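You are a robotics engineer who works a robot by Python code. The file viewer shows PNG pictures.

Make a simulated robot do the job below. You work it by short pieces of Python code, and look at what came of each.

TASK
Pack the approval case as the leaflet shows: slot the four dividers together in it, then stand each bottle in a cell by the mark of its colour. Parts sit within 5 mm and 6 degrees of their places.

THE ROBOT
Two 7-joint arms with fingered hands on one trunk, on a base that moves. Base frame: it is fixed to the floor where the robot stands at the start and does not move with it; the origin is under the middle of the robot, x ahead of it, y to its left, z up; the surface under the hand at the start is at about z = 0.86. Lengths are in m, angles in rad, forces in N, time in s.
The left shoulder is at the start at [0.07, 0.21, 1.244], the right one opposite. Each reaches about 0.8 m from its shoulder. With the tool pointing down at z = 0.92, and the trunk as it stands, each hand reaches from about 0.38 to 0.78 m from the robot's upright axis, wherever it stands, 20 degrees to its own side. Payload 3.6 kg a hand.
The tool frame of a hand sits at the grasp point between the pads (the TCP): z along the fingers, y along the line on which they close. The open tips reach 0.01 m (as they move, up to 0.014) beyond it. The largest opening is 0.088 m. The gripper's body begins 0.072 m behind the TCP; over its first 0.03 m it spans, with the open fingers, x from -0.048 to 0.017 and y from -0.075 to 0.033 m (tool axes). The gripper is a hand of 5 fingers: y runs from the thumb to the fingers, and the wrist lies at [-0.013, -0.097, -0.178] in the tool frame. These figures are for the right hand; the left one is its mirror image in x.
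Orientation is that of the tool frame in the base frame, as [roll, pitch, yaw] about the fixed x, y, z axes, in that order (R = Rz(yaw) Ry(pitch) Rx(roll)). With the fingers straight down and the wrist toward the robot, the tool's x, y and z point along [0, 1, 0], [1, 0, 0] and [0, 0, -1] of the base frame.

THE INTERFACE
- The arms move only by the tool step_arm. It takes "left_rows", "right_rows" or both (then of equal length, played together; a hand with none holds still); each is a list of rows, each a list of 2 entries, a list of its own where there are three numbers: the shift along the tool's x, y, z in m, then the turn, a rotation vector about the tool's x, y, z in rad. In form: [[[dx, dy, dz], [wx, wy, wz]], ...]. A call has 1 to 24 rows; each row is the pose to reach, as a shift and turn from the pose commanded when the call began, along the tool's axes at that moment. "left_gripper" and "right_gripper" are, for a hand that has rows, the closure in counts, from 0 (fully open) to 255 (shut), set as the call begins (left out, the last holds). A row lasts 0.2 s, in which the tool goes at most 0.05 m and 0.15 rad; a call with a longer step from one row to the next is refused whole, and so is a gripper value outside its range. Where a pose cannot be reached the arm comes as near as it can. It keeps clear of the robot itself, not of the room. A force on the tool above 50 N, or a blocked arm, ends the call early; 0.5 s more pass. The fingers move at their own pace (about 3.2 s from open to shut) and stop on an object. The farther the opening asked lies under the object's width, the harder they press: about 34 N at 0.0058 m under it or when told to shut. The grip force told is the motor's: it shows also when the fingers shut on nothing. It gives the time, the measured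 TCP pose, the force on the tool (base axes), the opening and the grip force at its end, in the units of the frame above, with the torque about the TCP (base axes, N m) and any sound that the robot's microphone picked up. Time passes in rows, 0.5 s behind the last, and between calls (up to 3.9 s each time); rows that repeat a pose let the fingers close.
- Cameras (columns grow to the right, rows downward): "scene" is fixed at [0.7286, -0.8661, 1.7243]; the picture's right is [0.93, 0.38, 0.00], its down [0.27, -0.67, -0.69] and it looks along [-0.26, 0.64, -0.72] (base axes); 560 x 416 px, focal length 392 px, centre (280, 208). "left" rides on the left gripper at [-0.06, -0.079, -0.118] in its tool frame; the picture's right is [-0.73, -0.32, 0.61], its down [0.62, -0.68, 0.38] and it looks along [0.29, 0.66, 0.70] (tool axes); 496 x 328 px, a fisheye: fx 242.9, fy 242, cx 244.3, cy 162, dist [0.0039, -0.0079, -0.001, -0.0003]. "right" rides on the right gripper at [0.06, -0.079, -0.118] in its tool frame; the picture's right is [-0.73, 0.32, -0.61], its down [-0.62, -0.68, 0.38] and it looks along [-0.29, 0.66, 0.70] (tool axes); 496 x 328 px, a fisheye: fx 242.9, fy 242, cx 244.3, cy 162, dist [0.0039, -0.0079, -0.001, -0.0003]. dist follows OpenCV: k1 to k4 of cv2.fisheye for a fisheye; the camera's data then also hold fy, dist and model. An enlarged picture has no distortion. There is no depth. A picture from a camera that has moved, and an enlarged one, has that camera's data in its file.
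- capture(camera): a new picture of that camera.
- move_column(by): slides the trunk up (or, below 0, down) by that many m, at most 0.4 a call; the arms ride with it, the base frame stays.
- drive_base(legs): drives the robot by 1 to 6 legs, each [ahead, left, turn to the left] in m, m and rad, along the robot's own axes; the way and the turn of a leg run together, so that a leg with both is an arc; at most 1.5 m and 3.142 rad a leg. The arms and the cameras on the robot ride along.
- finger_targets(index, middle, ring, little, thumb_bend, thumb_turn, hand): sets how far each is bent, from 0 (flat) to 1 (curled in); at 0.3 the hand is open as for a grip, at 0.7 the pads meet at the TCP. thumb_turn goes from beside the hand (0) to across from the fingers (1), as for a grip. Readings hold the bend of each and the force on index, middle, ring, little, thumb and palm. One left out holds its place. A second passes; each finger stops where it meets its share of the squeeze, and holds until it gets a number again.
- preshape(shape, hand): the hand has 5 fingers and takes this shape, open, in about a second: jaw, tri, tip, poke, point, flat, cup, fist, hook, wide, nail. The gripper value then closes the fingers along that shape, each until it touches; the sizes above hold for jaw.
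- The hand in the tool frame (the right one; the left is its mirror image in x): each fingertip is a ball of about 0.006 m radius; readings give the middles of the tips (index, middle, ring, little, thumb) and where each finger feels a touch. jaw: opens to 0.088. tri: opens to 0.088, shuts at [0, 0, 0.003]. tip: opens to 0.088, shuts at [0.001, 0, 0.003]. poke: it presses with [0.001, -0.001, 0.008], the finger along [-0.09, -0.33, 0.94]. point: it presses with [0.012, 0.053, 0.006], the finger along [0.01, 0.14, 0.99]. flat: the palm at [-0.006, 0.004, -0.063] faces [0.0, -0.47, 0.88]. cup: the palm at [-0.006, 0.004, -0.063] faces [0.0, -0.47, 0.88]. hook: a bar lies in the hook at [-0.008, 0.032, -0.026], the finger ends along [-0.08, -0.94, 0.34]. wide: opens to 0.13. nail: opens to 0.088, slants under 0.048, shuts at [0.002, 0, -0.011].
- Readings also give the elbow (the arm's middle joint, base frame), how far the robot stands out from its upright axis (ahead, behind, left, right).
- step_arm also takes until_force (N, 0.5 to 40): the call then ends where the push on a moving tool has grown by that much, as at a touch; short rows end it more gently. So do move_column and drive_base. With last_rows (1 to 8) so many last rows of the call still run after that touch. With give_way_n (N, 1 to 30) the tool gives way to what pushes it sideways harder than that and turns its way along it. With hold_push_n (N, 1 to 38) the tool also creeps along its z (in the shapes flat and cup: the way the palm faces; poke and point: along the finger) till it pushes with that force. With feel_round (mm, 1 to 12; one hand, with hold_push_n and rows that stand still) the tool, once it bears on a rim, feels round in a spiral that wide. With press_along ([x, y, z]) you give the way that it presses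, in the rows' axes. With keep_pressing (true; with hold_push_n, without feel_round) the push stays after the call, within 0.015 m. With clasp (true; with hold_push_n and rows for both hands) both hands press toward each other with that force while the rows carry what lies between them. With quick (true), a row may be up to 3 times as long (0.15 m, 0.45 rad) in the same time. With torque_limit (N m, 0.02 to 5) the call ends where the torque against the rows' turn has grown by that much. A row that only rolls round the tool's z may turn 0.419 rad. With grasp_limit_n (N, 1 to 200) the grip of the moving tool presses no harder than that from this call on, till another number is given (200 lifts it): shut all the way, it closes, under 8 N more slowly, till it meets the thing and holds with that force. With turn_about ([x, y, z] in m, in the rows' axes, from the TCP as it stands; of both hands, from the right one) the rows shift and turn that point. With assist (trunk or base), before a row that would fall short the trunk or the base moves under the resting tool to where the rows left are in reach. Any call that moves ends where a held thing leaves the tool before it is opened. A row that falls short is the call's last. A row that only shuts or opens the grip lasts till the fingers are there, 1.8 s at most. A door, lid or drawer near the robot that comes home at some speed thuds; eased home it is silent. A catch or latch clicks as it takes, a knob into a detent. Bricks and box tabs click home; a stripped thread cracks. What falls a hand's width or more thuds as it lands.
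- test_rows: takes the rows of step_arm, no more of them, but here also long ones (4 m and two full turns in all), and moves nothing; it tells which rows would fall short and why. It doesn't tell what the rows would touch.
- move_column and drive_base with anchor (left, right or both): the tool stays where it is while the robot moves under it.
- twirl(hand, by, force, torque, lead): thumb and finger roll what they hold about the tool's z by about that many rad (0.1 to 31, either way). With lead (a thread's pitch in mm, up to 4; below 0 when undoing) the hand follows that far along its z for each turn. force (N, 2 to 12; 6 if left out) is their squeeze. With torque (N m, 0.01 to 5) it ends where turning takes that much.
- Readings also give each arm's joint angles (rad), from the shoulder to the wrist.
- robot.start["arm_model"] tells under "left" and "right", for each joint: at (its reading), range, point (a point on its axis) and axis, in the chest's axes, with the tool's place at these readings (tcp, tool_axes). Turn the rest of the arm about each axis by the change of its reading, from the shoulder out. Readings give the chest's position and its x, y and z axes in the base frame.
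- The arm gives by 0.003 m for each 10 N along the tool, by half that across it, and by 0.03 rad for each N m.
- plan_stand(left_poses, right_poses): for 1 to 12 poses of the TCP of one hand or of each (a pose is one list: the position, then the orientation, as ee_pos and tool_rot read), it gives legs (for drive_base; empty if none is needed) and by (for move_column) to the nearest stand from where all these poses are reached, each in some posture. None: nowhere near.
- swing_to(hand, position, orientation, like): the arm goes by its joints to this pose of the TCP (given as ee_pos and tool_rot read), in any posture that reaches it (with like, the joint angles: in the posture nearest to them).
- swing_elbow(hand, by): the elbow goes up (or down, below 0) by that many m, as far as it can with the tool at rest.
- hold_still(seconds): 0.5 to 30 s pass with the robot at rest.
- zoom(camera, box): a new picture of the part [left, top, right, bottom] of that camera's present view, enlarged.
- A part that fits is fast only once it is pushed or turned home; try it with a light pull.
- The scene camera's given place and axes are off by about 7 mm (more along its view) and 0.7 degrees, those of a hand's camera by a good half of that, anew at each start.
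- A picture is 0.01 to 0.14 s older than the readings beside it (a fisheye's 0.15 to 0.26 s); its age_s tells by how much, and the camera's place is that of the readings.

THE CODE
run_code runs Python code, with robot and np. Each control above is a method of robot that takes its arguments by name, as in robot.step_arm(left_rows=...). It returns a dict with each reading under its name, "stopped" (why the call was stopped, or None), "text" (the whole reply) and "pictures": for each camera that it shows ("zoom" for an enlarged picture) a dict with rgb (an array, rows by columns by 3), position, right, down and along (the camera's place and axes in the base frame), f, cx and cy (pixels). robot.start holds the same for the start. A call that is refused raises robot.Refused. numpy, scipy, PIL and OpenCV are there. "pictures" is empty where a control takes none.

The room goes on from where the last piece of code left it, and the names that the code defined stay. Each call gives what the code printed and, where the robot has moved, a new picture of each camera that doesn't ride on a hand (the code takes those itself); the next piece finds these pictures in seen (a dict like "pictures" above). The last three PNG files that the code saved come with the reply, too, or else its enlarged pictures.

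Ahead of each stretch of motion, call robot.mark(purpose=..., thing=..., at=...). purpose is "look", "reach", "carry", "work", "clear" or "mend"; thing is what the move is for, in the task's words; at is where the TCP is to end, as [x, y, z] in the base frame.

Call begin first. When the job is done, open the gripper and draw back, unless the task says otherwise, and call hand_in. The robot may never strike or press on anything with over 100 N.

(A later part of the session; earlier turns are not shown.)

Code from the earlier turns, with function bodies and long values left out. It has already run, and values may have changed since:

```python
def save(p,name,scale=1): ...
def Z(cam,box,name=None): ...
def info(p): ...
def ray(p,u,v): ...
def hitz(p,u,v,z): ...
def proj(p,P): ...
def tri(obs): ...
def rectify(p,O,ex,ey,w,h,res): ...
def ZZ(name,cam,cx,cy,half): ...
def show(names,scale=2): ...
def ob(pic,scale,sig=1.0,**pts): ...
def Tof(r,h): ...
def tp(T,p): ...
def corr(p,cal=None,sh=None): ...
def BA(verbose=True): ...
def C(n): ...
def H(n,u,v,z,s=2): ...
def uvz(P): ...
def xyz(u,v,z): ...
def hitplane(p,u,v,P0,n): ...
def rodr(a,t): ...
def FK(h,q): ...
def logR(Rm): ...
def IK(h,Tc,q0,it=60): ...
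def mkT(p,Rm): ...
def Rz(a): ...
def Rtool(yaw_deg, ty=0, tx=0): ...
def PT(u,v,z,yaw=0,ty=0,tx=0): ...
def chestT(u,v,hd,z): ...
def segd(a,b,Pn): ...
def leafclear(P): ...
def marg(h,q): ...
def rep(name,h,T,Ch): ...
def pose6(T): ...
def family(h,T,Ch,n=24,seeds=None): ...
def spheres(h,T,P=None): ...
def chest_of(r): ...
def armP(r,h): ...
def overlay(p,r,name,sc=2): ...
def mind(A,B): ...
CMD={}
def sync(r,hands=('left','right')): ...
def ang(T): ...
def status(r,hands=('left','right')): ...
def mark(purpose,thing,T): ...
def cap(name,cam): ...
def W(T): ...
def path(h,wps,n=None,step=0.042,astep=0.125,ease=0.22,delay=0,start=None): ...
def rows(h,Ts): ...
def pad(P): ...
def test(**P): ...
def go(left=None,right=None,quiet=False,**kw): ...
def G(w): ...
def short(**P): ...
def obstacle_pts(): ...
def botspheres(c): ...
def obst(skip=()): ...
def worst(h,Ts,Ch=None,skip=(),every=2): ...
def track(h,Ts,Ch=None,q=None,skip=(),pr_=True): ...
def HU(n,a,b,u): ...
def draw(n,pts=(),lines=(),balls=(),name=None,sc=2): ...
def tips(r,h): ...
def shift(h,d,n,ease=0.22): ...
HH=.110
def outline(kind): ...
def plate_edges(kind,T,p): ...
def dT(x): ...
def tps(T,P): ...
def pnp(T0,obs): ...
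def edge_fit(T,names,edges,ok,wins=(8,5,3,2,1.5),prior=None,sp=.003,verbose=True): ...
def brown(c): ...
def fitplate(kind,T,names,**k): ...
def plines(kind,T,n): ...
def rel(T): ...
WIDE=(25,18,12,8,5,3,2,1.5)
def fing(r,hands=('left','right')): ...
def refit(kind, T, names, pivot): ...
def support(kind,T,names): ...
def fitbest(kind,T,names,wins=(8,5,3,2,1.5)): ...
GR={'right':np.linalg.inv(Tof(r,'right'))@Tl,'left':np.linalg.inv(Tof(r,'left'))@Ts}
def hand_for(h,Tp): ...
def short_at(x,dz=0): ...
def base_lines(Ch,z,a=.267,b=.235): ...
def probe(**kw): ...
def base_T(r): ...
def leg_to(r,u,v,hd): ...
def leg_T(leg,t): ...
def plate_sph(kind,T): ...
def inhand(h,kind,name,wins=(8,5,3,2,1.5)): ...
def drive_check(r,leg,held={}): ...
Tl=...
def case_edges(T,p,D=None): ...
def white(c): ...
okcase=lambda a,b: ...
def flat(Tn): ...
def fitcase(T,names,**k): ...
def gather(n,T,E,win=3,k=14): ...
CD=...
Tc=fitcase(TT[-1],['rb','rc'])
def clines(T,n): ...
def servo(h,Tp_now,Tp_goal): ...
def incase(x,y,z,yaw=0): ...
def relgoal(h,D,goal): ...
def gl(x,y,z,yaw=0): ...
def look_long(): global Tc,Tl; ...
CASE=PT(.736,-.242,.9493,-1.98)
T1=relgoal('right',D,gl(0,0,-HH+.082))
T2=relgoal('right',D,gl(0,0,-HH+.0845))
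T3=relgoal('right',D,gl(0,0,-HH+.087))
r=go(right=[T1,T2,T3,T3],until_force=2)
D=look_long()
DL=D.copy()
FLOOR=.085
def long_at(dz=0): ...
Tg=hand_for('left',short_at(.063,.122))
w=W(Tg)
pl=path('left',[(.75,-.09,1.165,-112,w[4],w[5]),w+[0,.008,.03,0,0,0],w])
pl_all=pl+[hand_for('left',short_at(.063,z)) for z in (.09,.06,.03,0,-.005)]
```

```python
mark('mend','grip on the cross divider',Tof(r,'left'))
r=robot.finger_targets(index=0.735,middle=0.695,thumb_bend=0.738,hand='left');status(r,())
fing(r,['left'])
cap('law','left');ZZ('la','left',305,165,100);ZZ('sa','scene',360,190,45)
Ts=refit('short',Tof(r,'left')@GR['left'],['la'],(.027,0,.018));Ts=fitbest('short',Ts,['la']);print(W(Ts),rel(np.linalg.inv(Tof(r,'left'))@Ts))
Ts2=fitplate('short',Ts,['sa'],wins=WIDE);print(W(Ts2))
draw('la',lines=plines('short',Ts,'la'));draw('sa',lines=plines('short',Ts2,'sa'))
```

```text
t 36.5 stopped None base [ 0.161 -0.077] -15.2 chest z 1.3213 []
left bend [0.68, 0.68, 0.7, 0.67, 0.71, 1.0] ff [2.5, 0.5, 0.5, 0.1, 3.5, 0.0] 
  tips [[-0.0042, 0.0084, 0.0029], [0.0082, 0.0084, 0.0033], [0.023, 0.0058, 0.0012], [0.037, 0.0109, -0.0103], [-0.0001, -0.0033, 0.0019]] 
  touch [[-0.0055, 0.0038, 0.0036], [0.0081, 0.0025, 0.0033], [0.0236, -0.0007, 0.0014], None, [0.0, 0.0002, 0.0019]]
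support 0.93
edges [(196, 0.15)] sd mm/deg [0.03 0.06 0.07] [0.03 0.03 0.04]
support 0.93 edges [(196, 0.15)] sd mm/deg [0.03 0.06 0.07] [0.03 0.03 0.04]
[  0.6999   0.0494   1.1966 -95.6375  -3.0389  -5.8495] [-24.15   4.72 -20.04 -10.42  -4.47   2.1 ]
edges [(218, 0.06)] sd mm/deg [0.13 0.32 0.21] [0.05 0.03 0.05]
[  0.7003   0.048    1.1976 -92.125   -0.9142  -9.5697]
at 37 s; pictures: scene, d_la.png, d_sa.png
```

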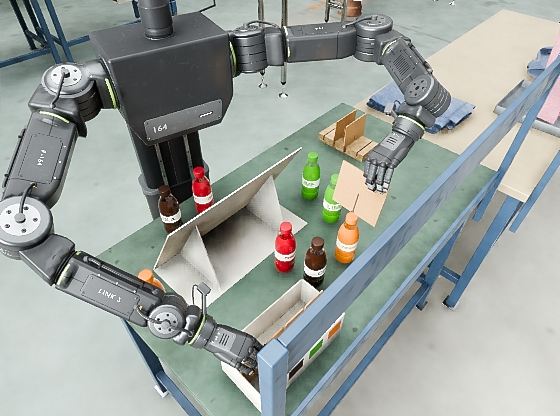

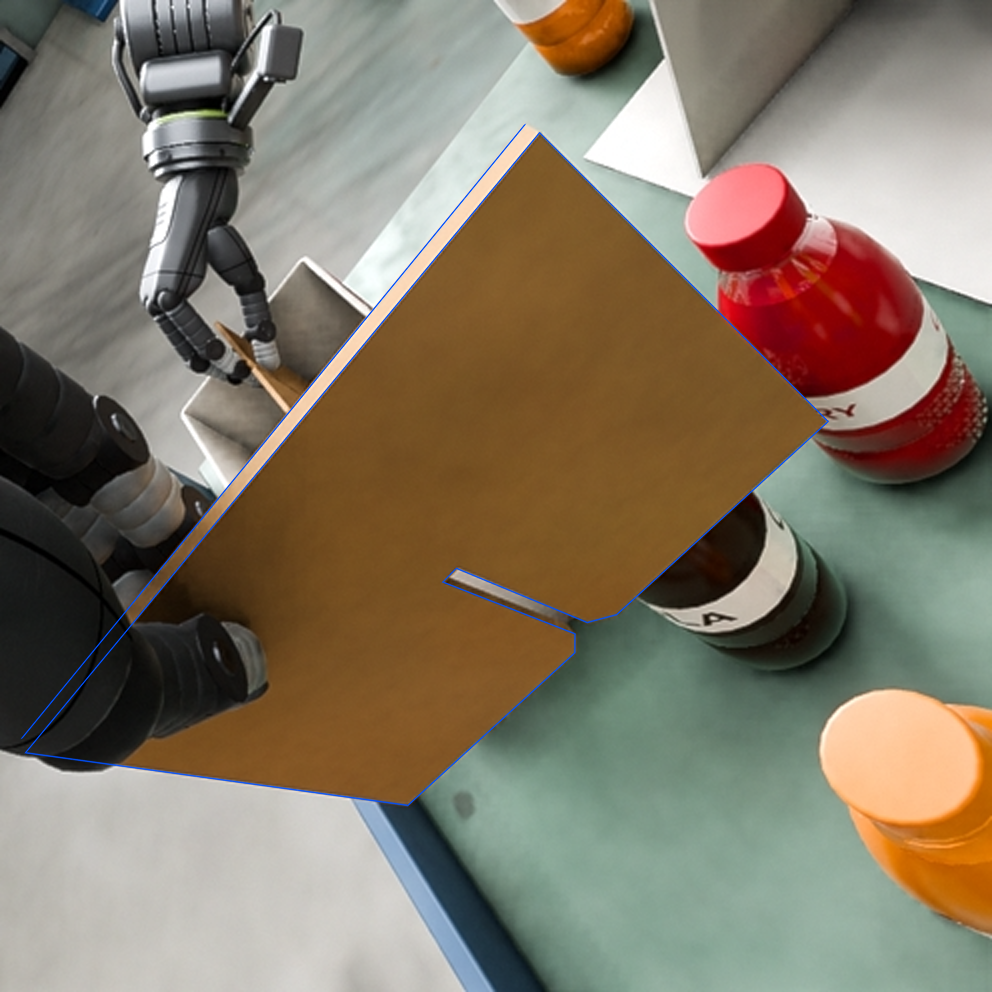

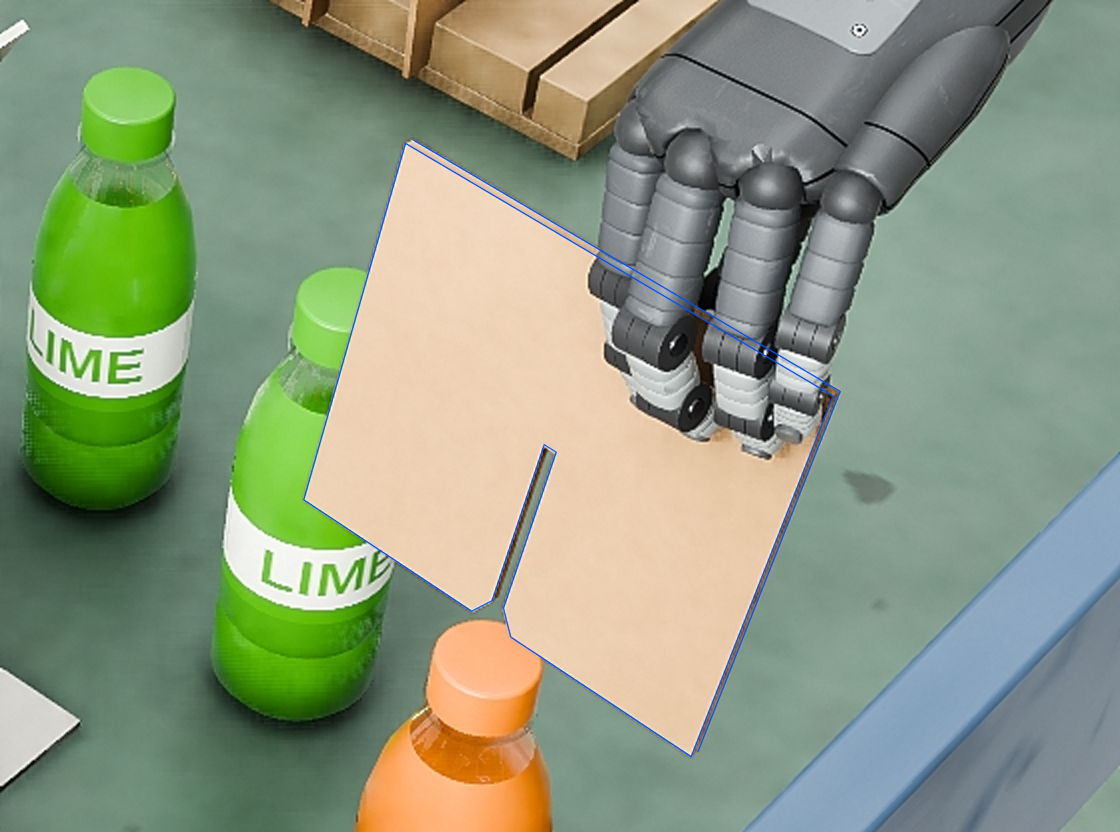

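```python
sync(r,['left'])
GR['left']=np.linalg.inv(Tof(r,'left'))@Ts2
Tg=hand_for('left',short_at(.063,.135));w=W(Tg);print(w)
pl=path('left',[(.745,-.09,1.168,w[3],w[4],w[5]),w+[0,.008,.03,0,0,0],w],step=.034)
pl_all=pl+[hand_for('left',short_at(.063,z)) for z in (.09,.06,.03,0,-.005)]
print(short(left=pl_all));o,_=track('left',pl_all)
cl=[round(float(mind(plate_sph('short',T@GR['left']),np.r_[obst(),plate_sph('long',Tl)])),3) for T in pl];print(cl)
if o[:,:2].min()>.018:
    mark('carry','first cross divider into its slot',hand_for('left',short_at(.063)))
    r=go(left=pl+[pl[-1]]);fing(r,['left'])
    cap('law','left');ZZ('la','left',305,165,100)
    Ts=refit('short',Tof(r,'left')@GR['left'],['la'],(.027,0,.018));GR['left']=np.linalg.inv(Tof(r,'left'))@Ts
    Ts=inhand('left','short','la');print(W(Ts))
    cap('raw','right');ZZ('rb','right',80,85,80)
    show(['law']);draw('la',lines=plines('short',Ts,'la')+plines('long',CASE@DL,'la')+clines(CASE,'la'));draw('rb',lines=plines('short',Ts,'rb')+plines('long',CASE@DL,'rb')+clines(CASE,'rb'))
```

```text
[  0.7648  -0.1769   1.092  -99.8311   7.619    1.4704]
(16, ['every row is in reach'])
0 [  0.73   0.04   1.18 -98.67   7.89  -7.56] hand 0.072 arm 0.073 e 0.000 m 0.34 [0.5  0.33 1.35] [ 1.8  1.1 -1.8  1.6  2.3 -1.1 -1.2]
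1 [  0.73   0.02   1.18 -98.92   7.83  -5.61] hand 0.072 arm 0.073 e 0.000 m 0.36 [0.51 0.32 1.35] [ 1.8  1.1 -1.8  1.6  2.3 -1.1 -1.2]
2 [  0.73  -0.01   1.18 -99.28   7.75  -2.8 ] hand 0.072 arm 0.072 e 0.000 m 0.39 [0.53 0.3  1.36] [ 1.8  1.  -1.8  1.6  2.2 -1.  -1.1]
3 [  0.74  -0.04   1.17 -99.59   7.67  -0.41] hand 0.068 arm 0.070 e 0.000 m 0.41 [0.54 0.27 1.36] [ 1.8  0.9 -1.8  1.6  2.2 -1.  -1. ]
4 [  0.74  -0.07   1.17 -99.79   7.63   1.12] hand 0.063 arm 0.065 e 0.000 m 0.43 [0.56 0.25 1.37] [ 1.8  0.8 -1.8  1.5  2.2 -1.  -1. ]
5 [  0.75  -0.1    1.17 -99.83   7.62   1.47] hand 0.058 arm 0.058 e 0.000 m 0.45 [0.57 0.22 1.37] [ 1.8  0.7 -1.8  1.5  2.2 -1.  -0.9]
6 [  0.75  -0.13   1.16 -99.83   7.62   1.47] hand 0.047 arm 0.048 e 0.000 m 0.47 [0.58 0.19 1.36] [ 1.8  0.6 -1.8  1.4  2.2 -0.9 -0.9]
7 [  0.76  -0.15   1.14 -99.83   7.62   1.47] hand 0.036 arm 0.036 e 0.000 m 0.49 [0.58 0.17 1.36] [ 1.7  0.5 -1.8  1.3  2.2 -0.9 -1. ]
8 [  0.76  -0.17   1.12 -99.83   7.62   1.47] hand 0.031 arm 0.031 e 0.000 m 0.52 [0.59 0.15 1.34] [ 1.7  0.5 -1.8  1.2  2.2 -0.9 -1. ]
9 [  0.76  -0.18   1.1  -99.83   7.62   1.47] hand 0.031 arm 0.031 e 0.000 m 0.55 [0.59 0.14 1.33] [ 1.6  0.4 -1.8  1.2  2.1 -0.9 -1. ]
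10 [  0.76  -0.18   1.09 -99.83   7.62   1.47] hand 0.030 arm 0.031 e 0.000 m 0.56 [0.59 0.14 1.33] [ 1.6  0.4 -1.8  1.2  2.1 -0.9 -1. ]
11 [  0.76  -0.18   1.05 -99.83   7.62   1.47] hand 0.031 arm 0.032 e 0.000 m 0.62 [0.59 0.13 1.3 ] [ 1.5  0.4 -1.9  1.2  2.1 -0.8 -1. ]
12 [  0.76  -0.18   1.02 -99.83   7.62   1.47] hand 0.031 arm 0.032 e 0.000 m 0.65 [0.59 0.13 1.29] [ 1.5  0.4 -1.9  1.1  2.1 -0.8 -1.1]
13 [  0.76  -0.18   0.99 -99.83   7.62   1.47] hand 0.040 arm 0.041 e 0.000 m 0.67 [0.59 0.12 1.27] [ 1.4  0.4 -1.8  1.1  2.1 -0.7 -1.1]
14 [  0.76  -0.18   0.96 -99.83   7.62   1.47] hand 0.040 arm 0.057 e 0.000 m 0.68 [0.58 0.11 1.25] [ 1.4  0.3 -1.8  1.   2.1 -0.7 -1.2]
15 [  0.76  -0.18   0.95 -99.83   7.62   1.47] hand 0.036 arm 0.060 e 0.000 m 0.69 [0.58 0.11 1.25] [ 1.3  0.3 -1.8  1.   2.1 -0.7 -1.2]
[0.068, 0.073, 0.058, 0.047, 0.046, 0.057, 0.072, 0.069, 0.046, 0.028, 0.021]
  err left [ 0.1 -1.6  0.1] mm [-0.04  0.12 -0.02] deg
["left joints allow a turn about the tool's z of: [0.524, -0.524]"]
t 40.0 stopped None base [ 0.161 -0.077] -15.2 chest z 1.3208 []
  left [ 0.765  -0.1785  1.0921] [-99.85   7.51   1.41] F [ 0.3 -0.3  0. ] M [ 0.01 -0.04 -0.01] w 0.0002 g 4.1 ff [2.5, 0.5, 0.5, 0.0, 3.4, 0.0]
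     q [1.623, 0.456, -1.827, 1.211, 2.131, -0.862, -0.99] elbow [0.585 0.14  1.328] leaf clr 0.142
left bend [0.68, 0.69, 0.7, 0.67, 0.7, 1.0] ff [2.5, 0.5, 0.5, 0.0, 3.4, 0.0] 
  tips [[-0.0042, 0.0084, 0.0029], [0.009, 0.0077, 0.0033], [0.023, 0.0058, 0.0012], [0.037, 0.0109, -0.0103], [0.0, -0.0055, 0.0019]] 
  touch [[-0.0053, 0.0042, 0.0029], [0.0079, 0.0021, 0.0036], [0.0238, 0.0013, 0.0012], None, [-0.0002, -0.0005, 0.0014]]
support 0.93
edges [(191, 0.1)] sd mm/deg [0.03 0.04 0.06] [0.02 0.03 0.04]
support 0.93 edges [(204, 0.14)] sd mm/deg [0.03 0.04 0.05] [0.02 0.02 0.03]
left in hand [-21.67   4.25 -19.24  -7.73  -8.02  -3.04] change [ 0.03 -0.04 -0.08  0.01  0.03 -0.01]
[  0.7405  -0.179    1.1082 -91.6392  -0.0293  -1.624 ]
at 40 s; pictures: scene, v0_law.png, d_la.png, d_rb.png
```

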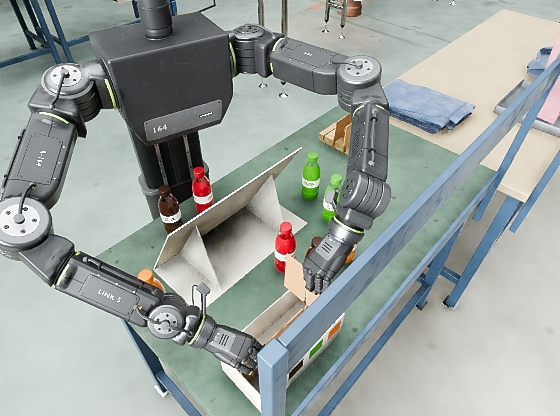

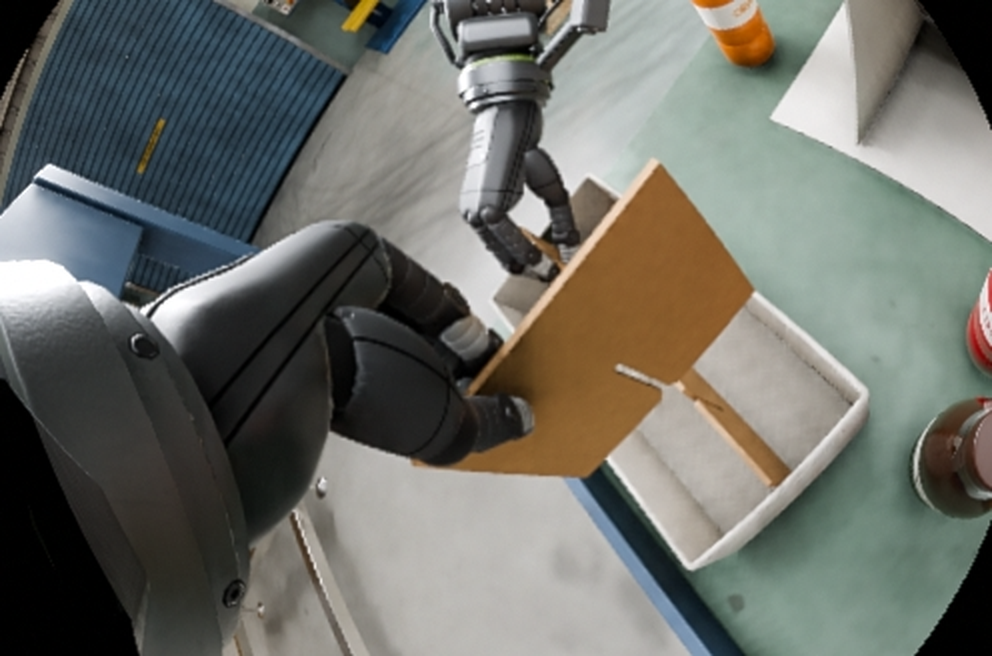

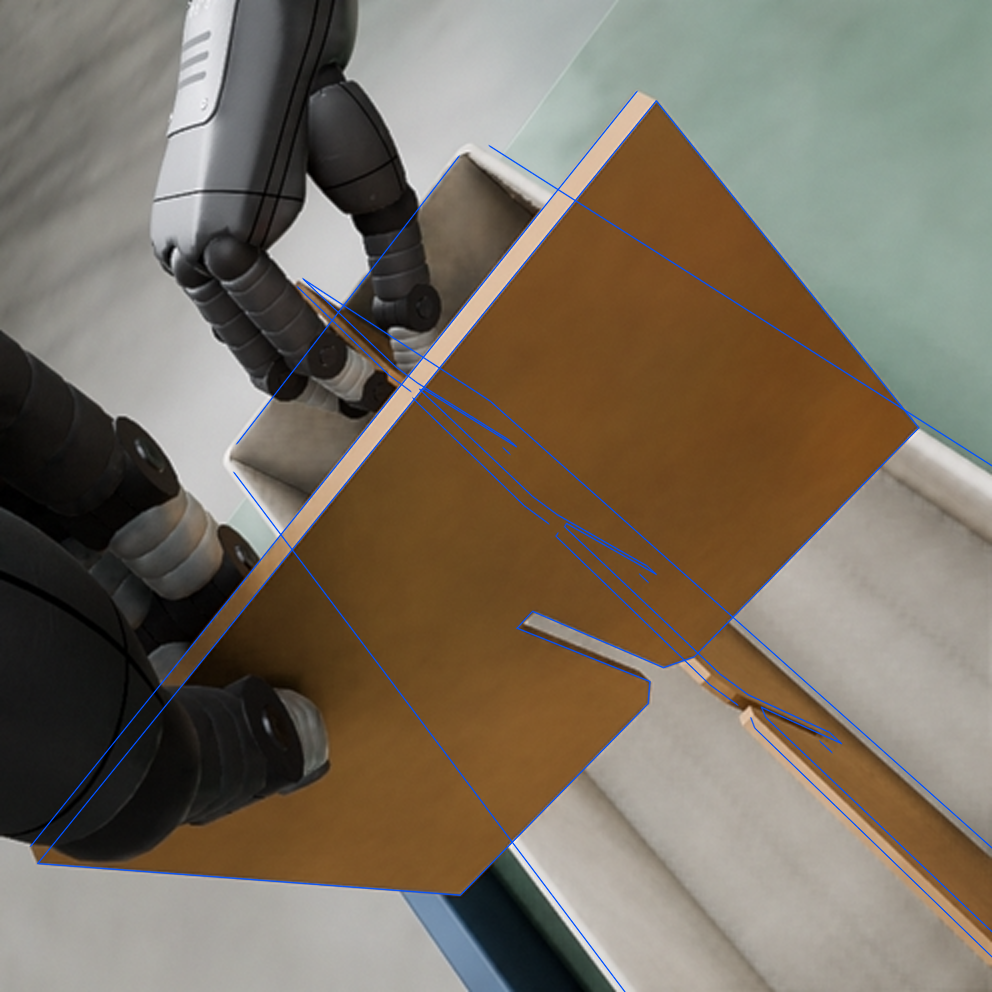

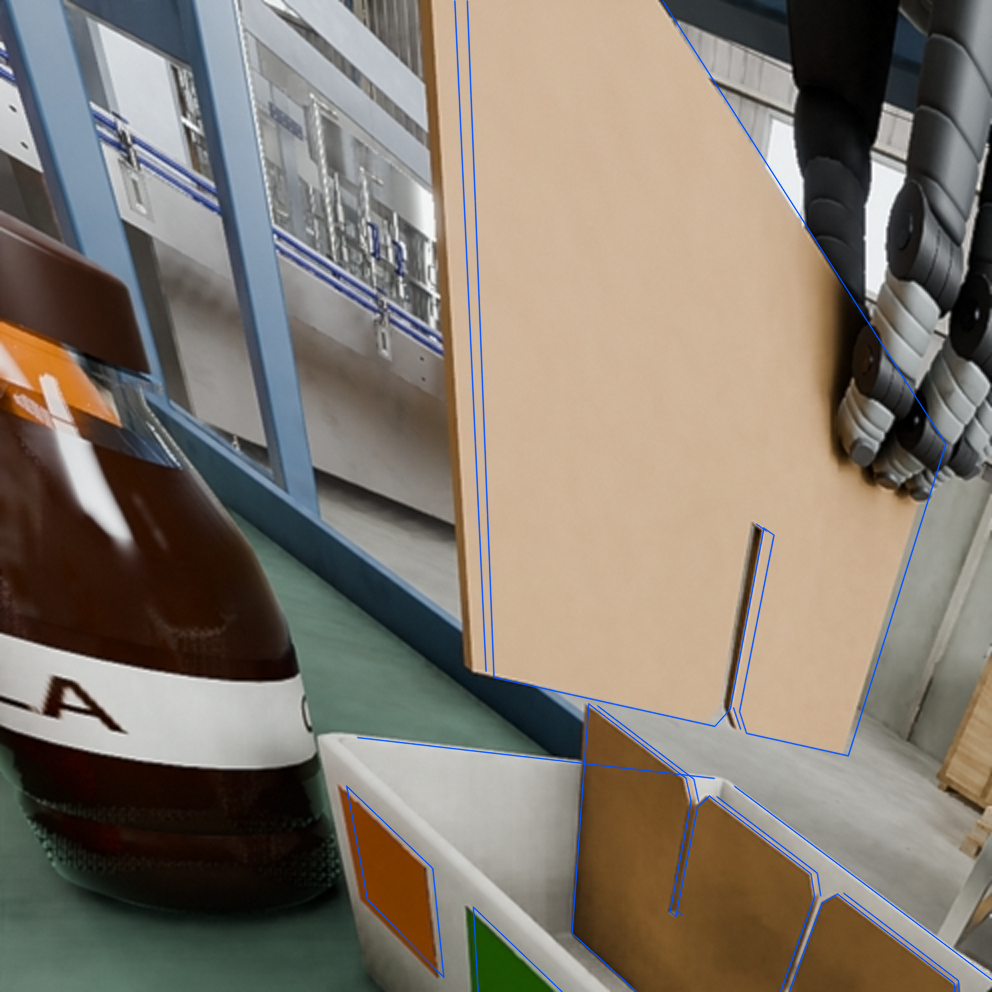

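```python
PLACED=[('long',DL)]
def asm_edges(T,p):
    E=[case_edges(T,p)]
    c=tp(np.linalg.inv(T),p['position']);a,b=CD[:2]
    for kind,Dp in PLACED:
        e=plate_edges(kind,T@Dp,p);e=e[e[:,:,2].max(1)<.06]
        E.append(tps(Dp,e.reshape(-1,3)).reshape(-1,2,3))
    return np.concatenate(E)
def fitasm(T,names,**k): return edge_fit(T,names,asm_edges,lambda a,b:okcase(a,b)|brown(a)|brown(b),prior=lambda Tn:np.r_[flat(Tn),(Tn[:3,3]-CASE[:3,3])/.002],**k)
def rep_short(Ds,x):
    E=np.linalg.inv(gl(x,0,0,90))@Ds
    print('   top',(Ds[:3,3]*1000).round(1),'mouth',(tp(Ds,(0,0,HH))*1000).round(1),'slot end',(tp(Ds,(0,0,.054))*1000).round(1),'corners',[(tp(Ds,(s*.0615,0,HH))*1000).round(1) for s in (-1,1)],'ang',rel(E)[3:])
def zoom_on(name,h,P,margin=6):
    c=proj(C(('l' if h=='left' else 'r')+'aw'),P);c=np.clip(c,0,[496,328]);lo,hi=c.min(0),c.max(0);return ZZ(name,h,*((lo+hi)/2),min(160,max(hi-lo)/2+margin))
def look_short(x,right=True):
    global Ts,TcL,TcR,TsR
    Ts=inhand('left','short','la',(12,8,5,3,2,1.5))
    zoom_on('lb','left',tps(CASE,[(.13,.067,0),(.13,-.067,0),(x-.02,.067,0),(x-.02,-.067,0)]))
    TcL=fitasm(CASE,['la','lb'],wins=(10,6,4,3,2));DsL=np.linalg.inv(TcL)@Ts;print(' left cam: case',W(TcL));rep_short(DsL,x)
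    draw('lb',lines=plines('short',Ts,'lb')+[tps(TcL,e) for e in asm_edges(TcL,C('lb'))])
    if not right: return DsL,None
    cap('raw','right');zoom_on('rb','right',np.r_[tps(Ts,[(-.0615,0,0),(.0615,0,0),(-.0615,0,HH),(.0615,0,HH)]),tps(CASE,[(.13,-.067,0.05),(x-.04,-.067,.05)])]);zoom_on('rc','right',tps(CASE,[(-.13,.03,0),(-.13,-.067,0.05),(0,.067,0),(0,-.067,0.05)]))
    TcR=fitcase(CASE,['rb','rc'],wins=(10,6,4,3,2));TsR=fitplate('short',TcR@DsL,['rb']);DsR=np.linalg.inv(TcR)@TsR;print(' right cam: case',W(TcR));rep_short(DsR,x)
    draw('rb',lines=plines('short',TsR,'rb')+clines(TcR,'rb'))
    return DsL,DsR
DsL,DsR=look_short(.063);print('long slot at',tp(DL,(.063,0,0))*1000,tp(DL,(.063,0,.056))*1000)
```

```text
support 0.93 edges [(203, 0.13)] sd mm/deg [0.03 0.04 0.05] [0.02 0.02 0.03]
left in hand [-21.68   4.25 -19.23  -7.73  -8.02  -3.04] change [-0.    0.    0.01  0.   -0.   -0.  ]
edges [(168, 0.14), (134, 0.09)] sd mm/deg [0.08 0.02 0.07] [0.03 0.04 0.02]
 left cam: case [ 0.7375 -0.2439  0.9487 -1.9026  0.375  -0.3619]
   top [  66.     1.8 -159.1] mouth [ 62.1   1.1 -49.1] slot end [  64.1    1.5 -105.1] corners [array([ 61.8, -60.4, -49.6]), array([ 62.4,  62.6, -48.7])] ang [-0.39 -0.27 -2.  ]
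edges [(142, 0.13), (170, 0.12)] sd mm/deg [0.03 0.02 0.03] [0.02 0.02 0.02]
edges [(164, 0.08)] sd mm/deg [0.06 0.12 0.04] [0.12 0.05 0.06]
 right cam: case [ 0.7343 -0.2425  0.9507 -1.945  -0.0523 -0.1813]
   top [  64.4    1.3 -157.6] mouth [ 61.2   1.1 -47.6] slot end [  62.9    1.2 -103.6] corners [array([ 61.1, -60.4, -47.7]), array([ 61.4,  62.6, -47.5])] ang [-0.11 -0.13 -1.67]
long slot at [ 63.5122  -0.2995 -25.1745] [63.5374 -0.5446 30.825 ]
at 40 s; pictures: d_lb.png, d_rb.png
```

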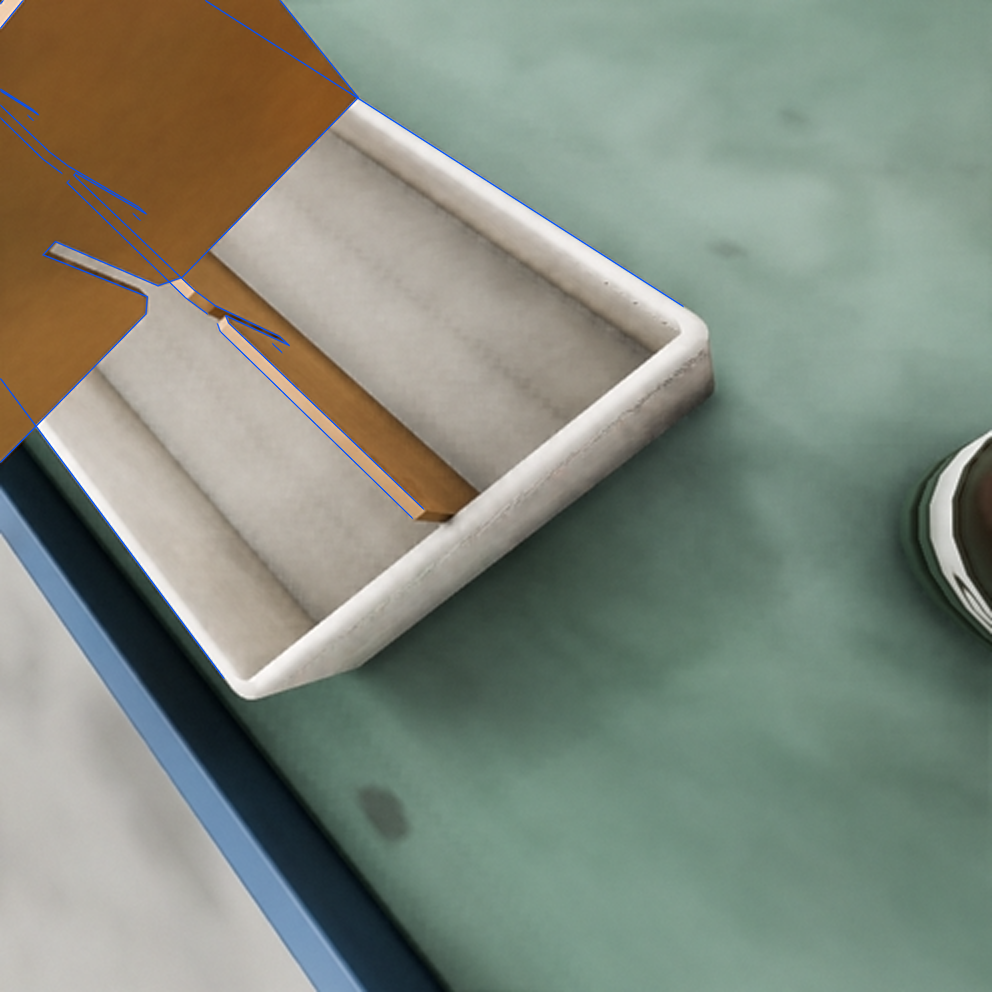

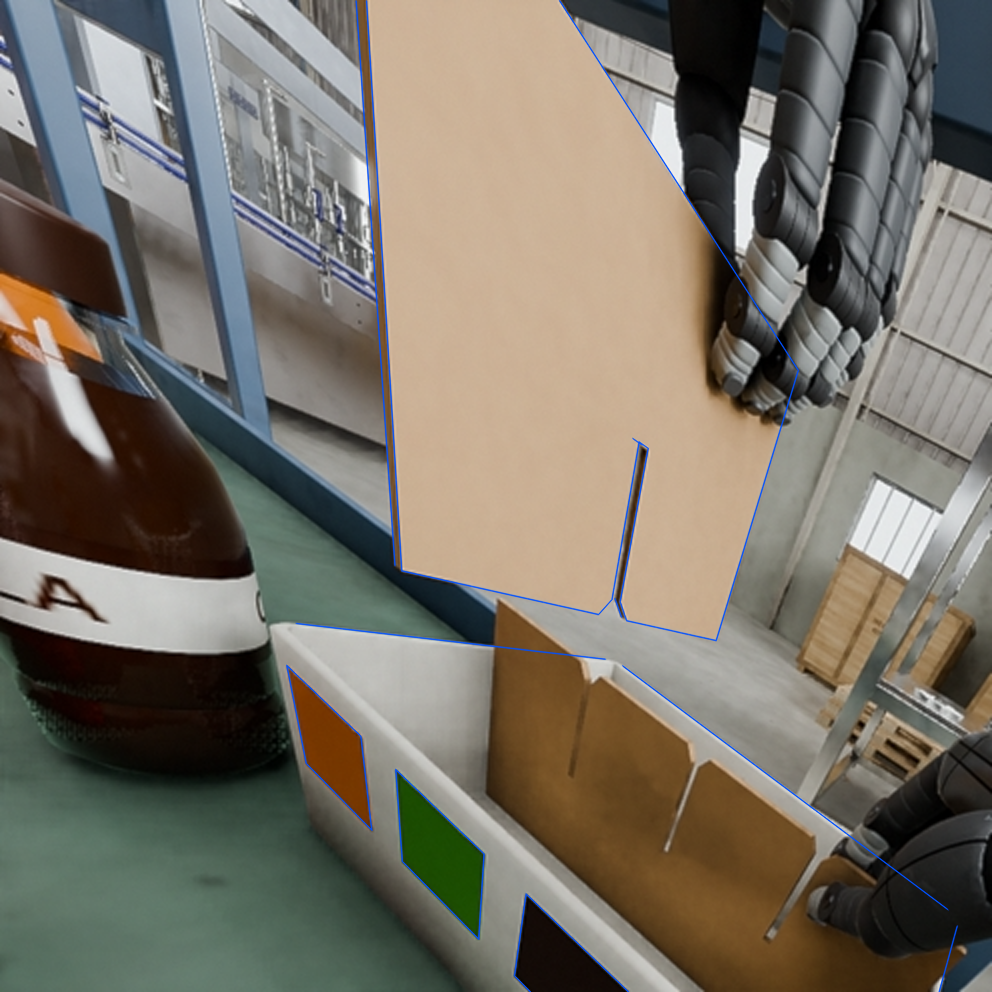

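```python
def avgT(A,B): return A@dT(.5*np.r_[(np.linalg.inv(A)@B)[:3,3],logR((np.linalg.inv(A)@B)[:3,:3])])
sync(r,['left']);Ds=avgT(DsL,DsR)
pl=[relgoal('left',Ds,gl(.0635,-.0003,-HH+z,90)) for z in (-.036,-.025,-.014,-.005,-.005)]
r=go(left=pl,until_force=3);sync(r,['left'])
DsL,DsR=look_short(.063)
```

```text
err left [-0.   1.9  0.3] mm [0.22 0.12 0.07] deg
["left joints allow a turn about the tool's z of: [0.698, -0.349]"]
t 42.2 stopped None base [ 0.161 -0.077] -15.2 chest z 1.3206 []
  left [ 0.7631 -0.1778  1.0492] [-100.25    7.33    3.47] F [ 0.3 -0.1  0. ] M [0.01 0.   0.  ] w 0.0002 g 3.5 ff [2.5, 0.5, 0.4, 0.0, 3.4, 0.0]
     q [1.571, 0.424, -1.876, 1.185, 2.112, -0.808, -1.005] elbow [0.586 0.132 1.313] leaf clr 0.131
support 0.93 edges [(202, 0.13)] sd mm/deg [0.03 0.03 0.05] [0.02 0.02 0.03]
left in hand [-22.9    4.95 -19.29  -7.66  -7.99  -3.95] change [-1.3   0.52  0.14  0.07  0.04 -0.92]
edges [(229, 0.15), (136, 0.09)] sd mm/deg [0.07 0.02 0.07] [0.03 0.03 0.01]
 left cam: case [ 0.737  -0.2443  0.9462 -1.9511  0.2842 -0.3729]
   top [  65.5   -1.2 -118.5] mouth [64.1 -1.6 -8.5] slot end [ 64.8  -1.4 -64.5] corners [array([ 63.9, -63.1,  -8.8]), array([64.2, 59.9, -8.3])] ang [-0.2  -0.14 -0.78]
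edges [(104, 0.13), (153, 0.11)] sd mm/deg [0.03 0.02 0.03] [0.02 0.03 0.02]
edges [(175, 0.06)] sd mm/deg [0.1  0.21 0.03] [0.13 0.05 0.06]
 right cam: case [ 0.7343 -0.2426  0.9507 -1.9423 -0.0343 -0.1843]
   top [  64.6   -1.4 -116.5] mouth [63.3 -1.5 -6.5] slot end [ 64.   -1.4 -62.5] corners [array([ 63.3, -63. ,  -6.6]), array([63.3, 60. , -6.5])] ang [-0.02  0.02 -0.68]
at 42 s; pictures: scene, d_lb.png, d_rb.png
```

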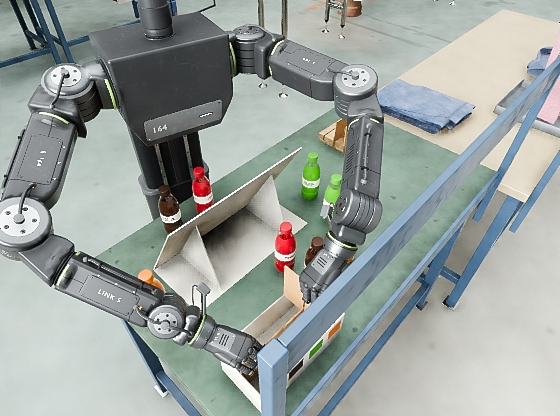

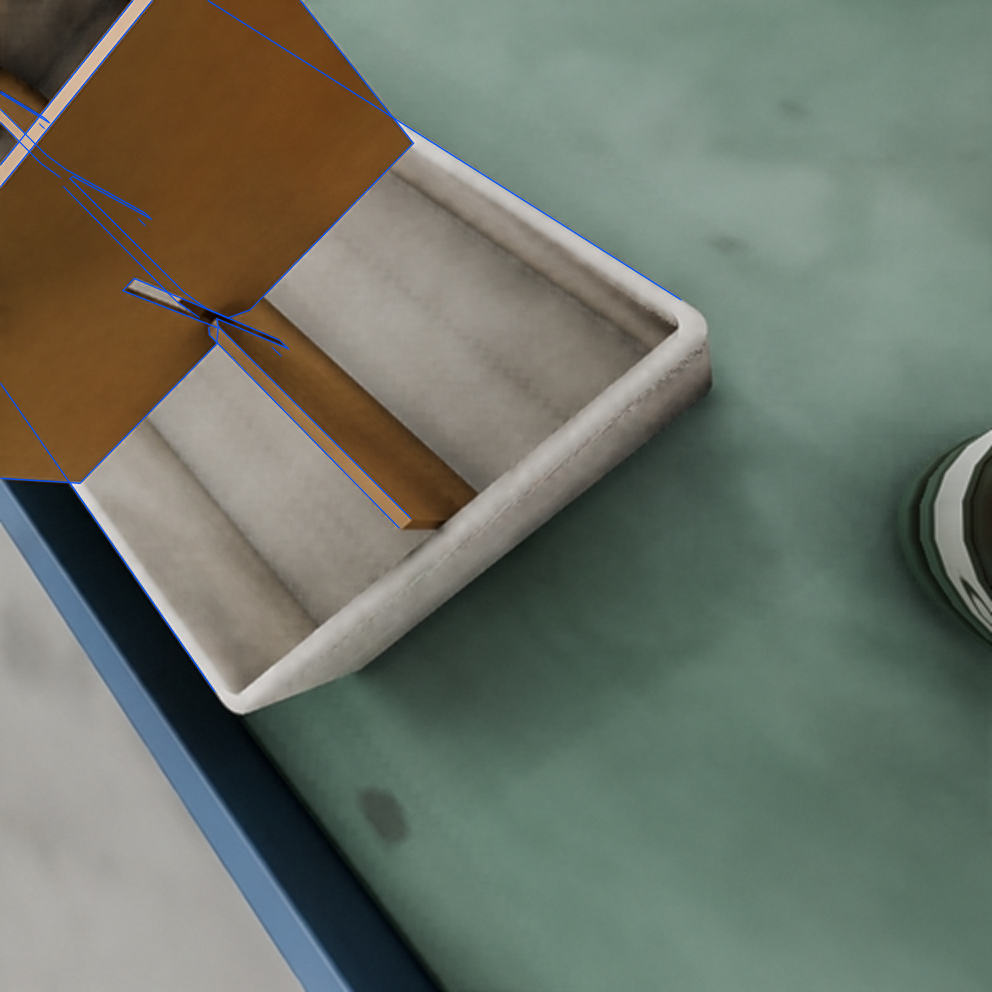

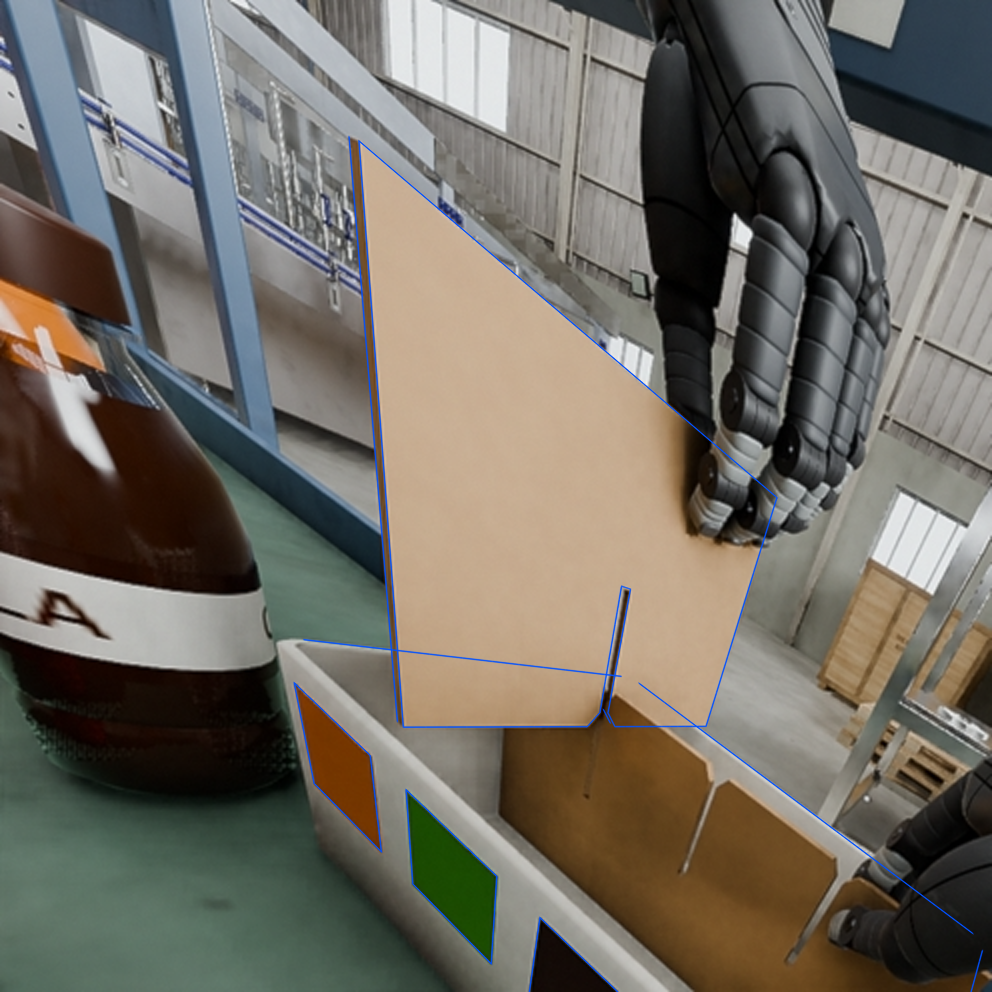

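```python
Ds=DsR
def trans_goal(h,Ds,x,y,z,at=(0,0,.03)):
    # shift only: the plate's point 'at' goes over (x,y), its lower edge to depth z
    d=np.r_[np.array([x,y])-tp(Ds,at)[:2],z-tp(Ds,(0,0,HH))[2]];T=CMD[h].copy();T[:3,3]+=CASE[:3,:3]@d;return T
pl=[trans_goal('left',Ds,.0635,-.0002,z) for z in (-.003,.005,.015,.025,.035,.045)]
r=go(left=pl,until_force=3);sync(r,['left'])
DsL,DsR=look_short(.063)
```

```text
err left [ 1.4 -1.7 -0.6] mm [0. 0. 0.] deg
["left joints allow a turn about the tool's z of: [0.524, -0.349]"]
t 44.9 stopped None base [ 0.161 -0.077] -15.2 chest z 1.3206 []
  left [ 0.7657 -0.1803  0.9971] [-100.25    7.33    3.47] F [ 0.3 -0.4 -0.1] M [ 0.01 -0.01 -0.02] w 0.0002 g 3.3 ff [2.2, 0.5, 0.6, 0.0, 3.5, 0.0]
     q [1.45, 0.382, -1.85, 1.089, 2.086, -0.77, -1.077] elbow [0.584 0.119 1.279] leaf clr 0.106
support 0.79 edges [(182, 0.14)] sd mm/deg [0.03 0.04 0.05] [0.02 0.02 0.03]
left in hand [-23.6    4.51 -19.06  -8.03  -7.84  -2.84] change [-0.6  -0.55  0.28 -0.38  0.12  1.16]
edges [(242, 0.19), (179, 0.17)] sd mm/deg [0.09 0.02 0.06] [0.03 0.03 0.01]
 left cam: case [ 0.737  -0.2435  0.9477 -1.9659  0.1342 -0.2739]
   top [ 62.4   0.5 -64.9] mouth [63.4 -0.5 45.1] slot end [ 62.9   0.  -10.9] corners [array([ 63.3, -62. ,  44.6]), array([63.4, 61. , 45.6])] ang [-0.48 -0.03  0.53]
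edges [(88, 0.12), (150, 0.12)] sd mm/deg [0.03 0.02 0.03] [0.03 0.03 0.02]
edges [(155, 0.16)] sd mm/deg [0.22 0.43 0.14] [0.18 0.07 0.15]
 right cam: case [ 0.7354 -0.2425  0.9502 -1.9645  0.0054 -0.1977]
   top [ 63.1   0.9 -63.8] mouth [62.9 -0.1 46.2] slot end [63.   0.4 -9.8] corners [array([ 63.3, -61.6,  45.6]), array([62.6, 61.4, 46.8])] ang [-0.54  0.35 -0.11]
at 45 s; pictures: scene, d_lb.png, d_rb.png
```

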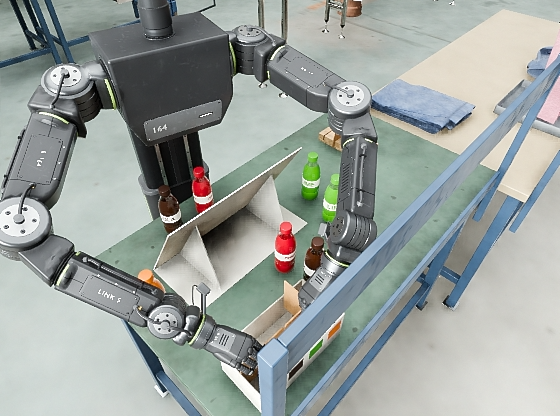

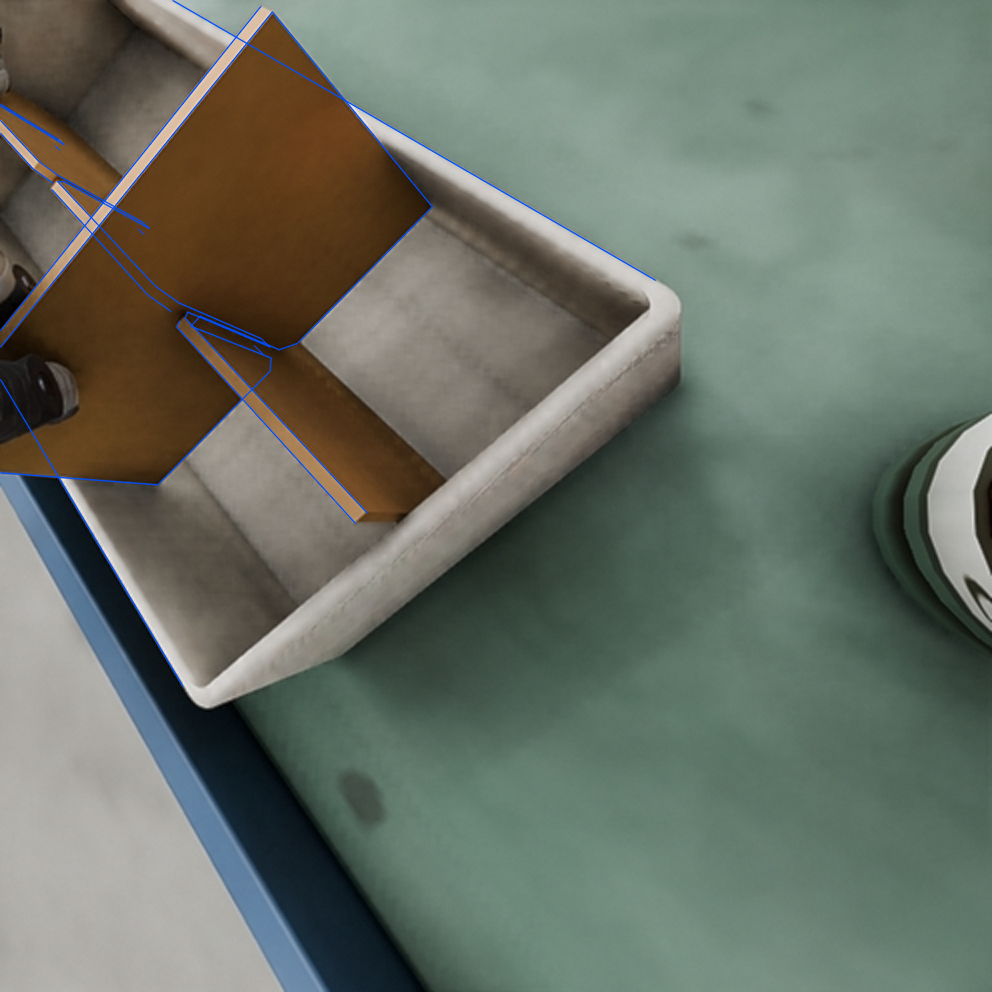

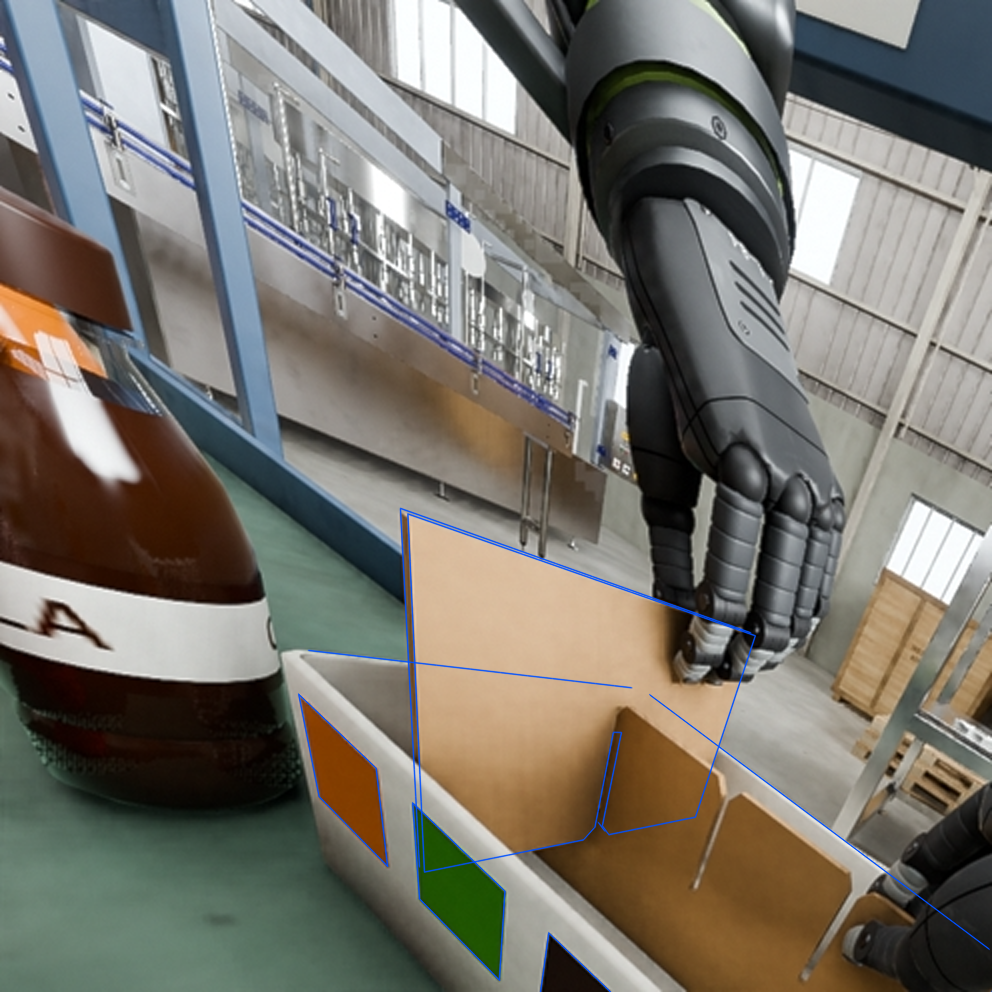

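```python
Ds=avgT(DsL,DsR)
pl=[trans_goal('left',Ds,.0636,-.0004,z) for z in (.055,.065,.075,.082,.0865,.0865)]
r=go(left=pl,until_force=3);sync(r,['left'])
DsL,DsR=look_short(.063)
```

```text
err left [-2.   0.9  1.2] mm [ 0.   -0.    0.11] deg
["left joints allow a turn about the tool's z of: [0.524, -0.349]", "stopped in row 6 (left hand): the force on the tool changed by as much as was asked; the commanded pose now lies on the row's line, as far along as the tool got"]
t 47.6 stopped stopped in row 6 (left hand): the force on the tool changed by as much as was asked; the commanded pose now lies on the row's line, as far along as the tool got base [ 0.161 -0.077] -15.2 chest z 1.3217 []
  left [ 0.7629 -0.1786  0.9575] [-100.13    7.33    3.47] F [ 0.  -1.7  0.2] M [-0.01  0.01  0.  ] w 0.0002 g 3.7 ff [2.9, 1.1, 0.0, 0.1, 3.2, 0.0]
     q [1.367, 0.347, -1.848, 1.005, 2.1, -0.733, -1.154] elbow [0.583 0.111 1.256] leaf clr 0.088
support 0.80 edges [(156, 0.14)] sd mm/deg [0.04 0.04 0.05] [0.02 0.02 0.03]
left in hand [-22.18   4.04 -19.17  -8.1  -11.19  -4.1 ] change [ 1.45 -0.25 -0.32  0.1  -3.35 -1.24]
edges [(193, 0.2), (251, 0.19)] sd mm/deg [0.1  0.02 0.05] [0.02 0.03 0.01]
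 left cam: case [ 0.7367 -0.2396  0.9484 -1.8206  0.0446 -0.1561]
   top [ 60.1  -0.6 -24.9] mouth [58.9 -1.  85.1] slot end [59.5 -0.8 29.1] corners [array([ 55.4, -62.4,  84.8]), array([62.5, 60.4, 85.3])] ang [-0.22 -3.35 -0.62]
edges [(89, 0.16), (147, 0.14)] sd mm/deg [0.03 0.02 0.03] [0.03 0.02 0.02]
edges [(98, 0.11)] sd mm/deg [0.3  0.5  0.24] [0.2  0.11 0.24]
 right cam: case [ 0.7354 -0.2423  0.9502 -1.9036 -0.0469 -0.0963]
   top [ 63.5  -0.6 -24.2] mouth [61.7 -0.9 85.8] slot end [62.6 -0.7 29.8] corners [array([ 57.9, -62.2,  85.6]), array([65.5, 60.5, 86. ])] ang [-0.19 -3.52 -0.93]
at 48 s; pictures: scene, d_lb.png, d_rb.png
```

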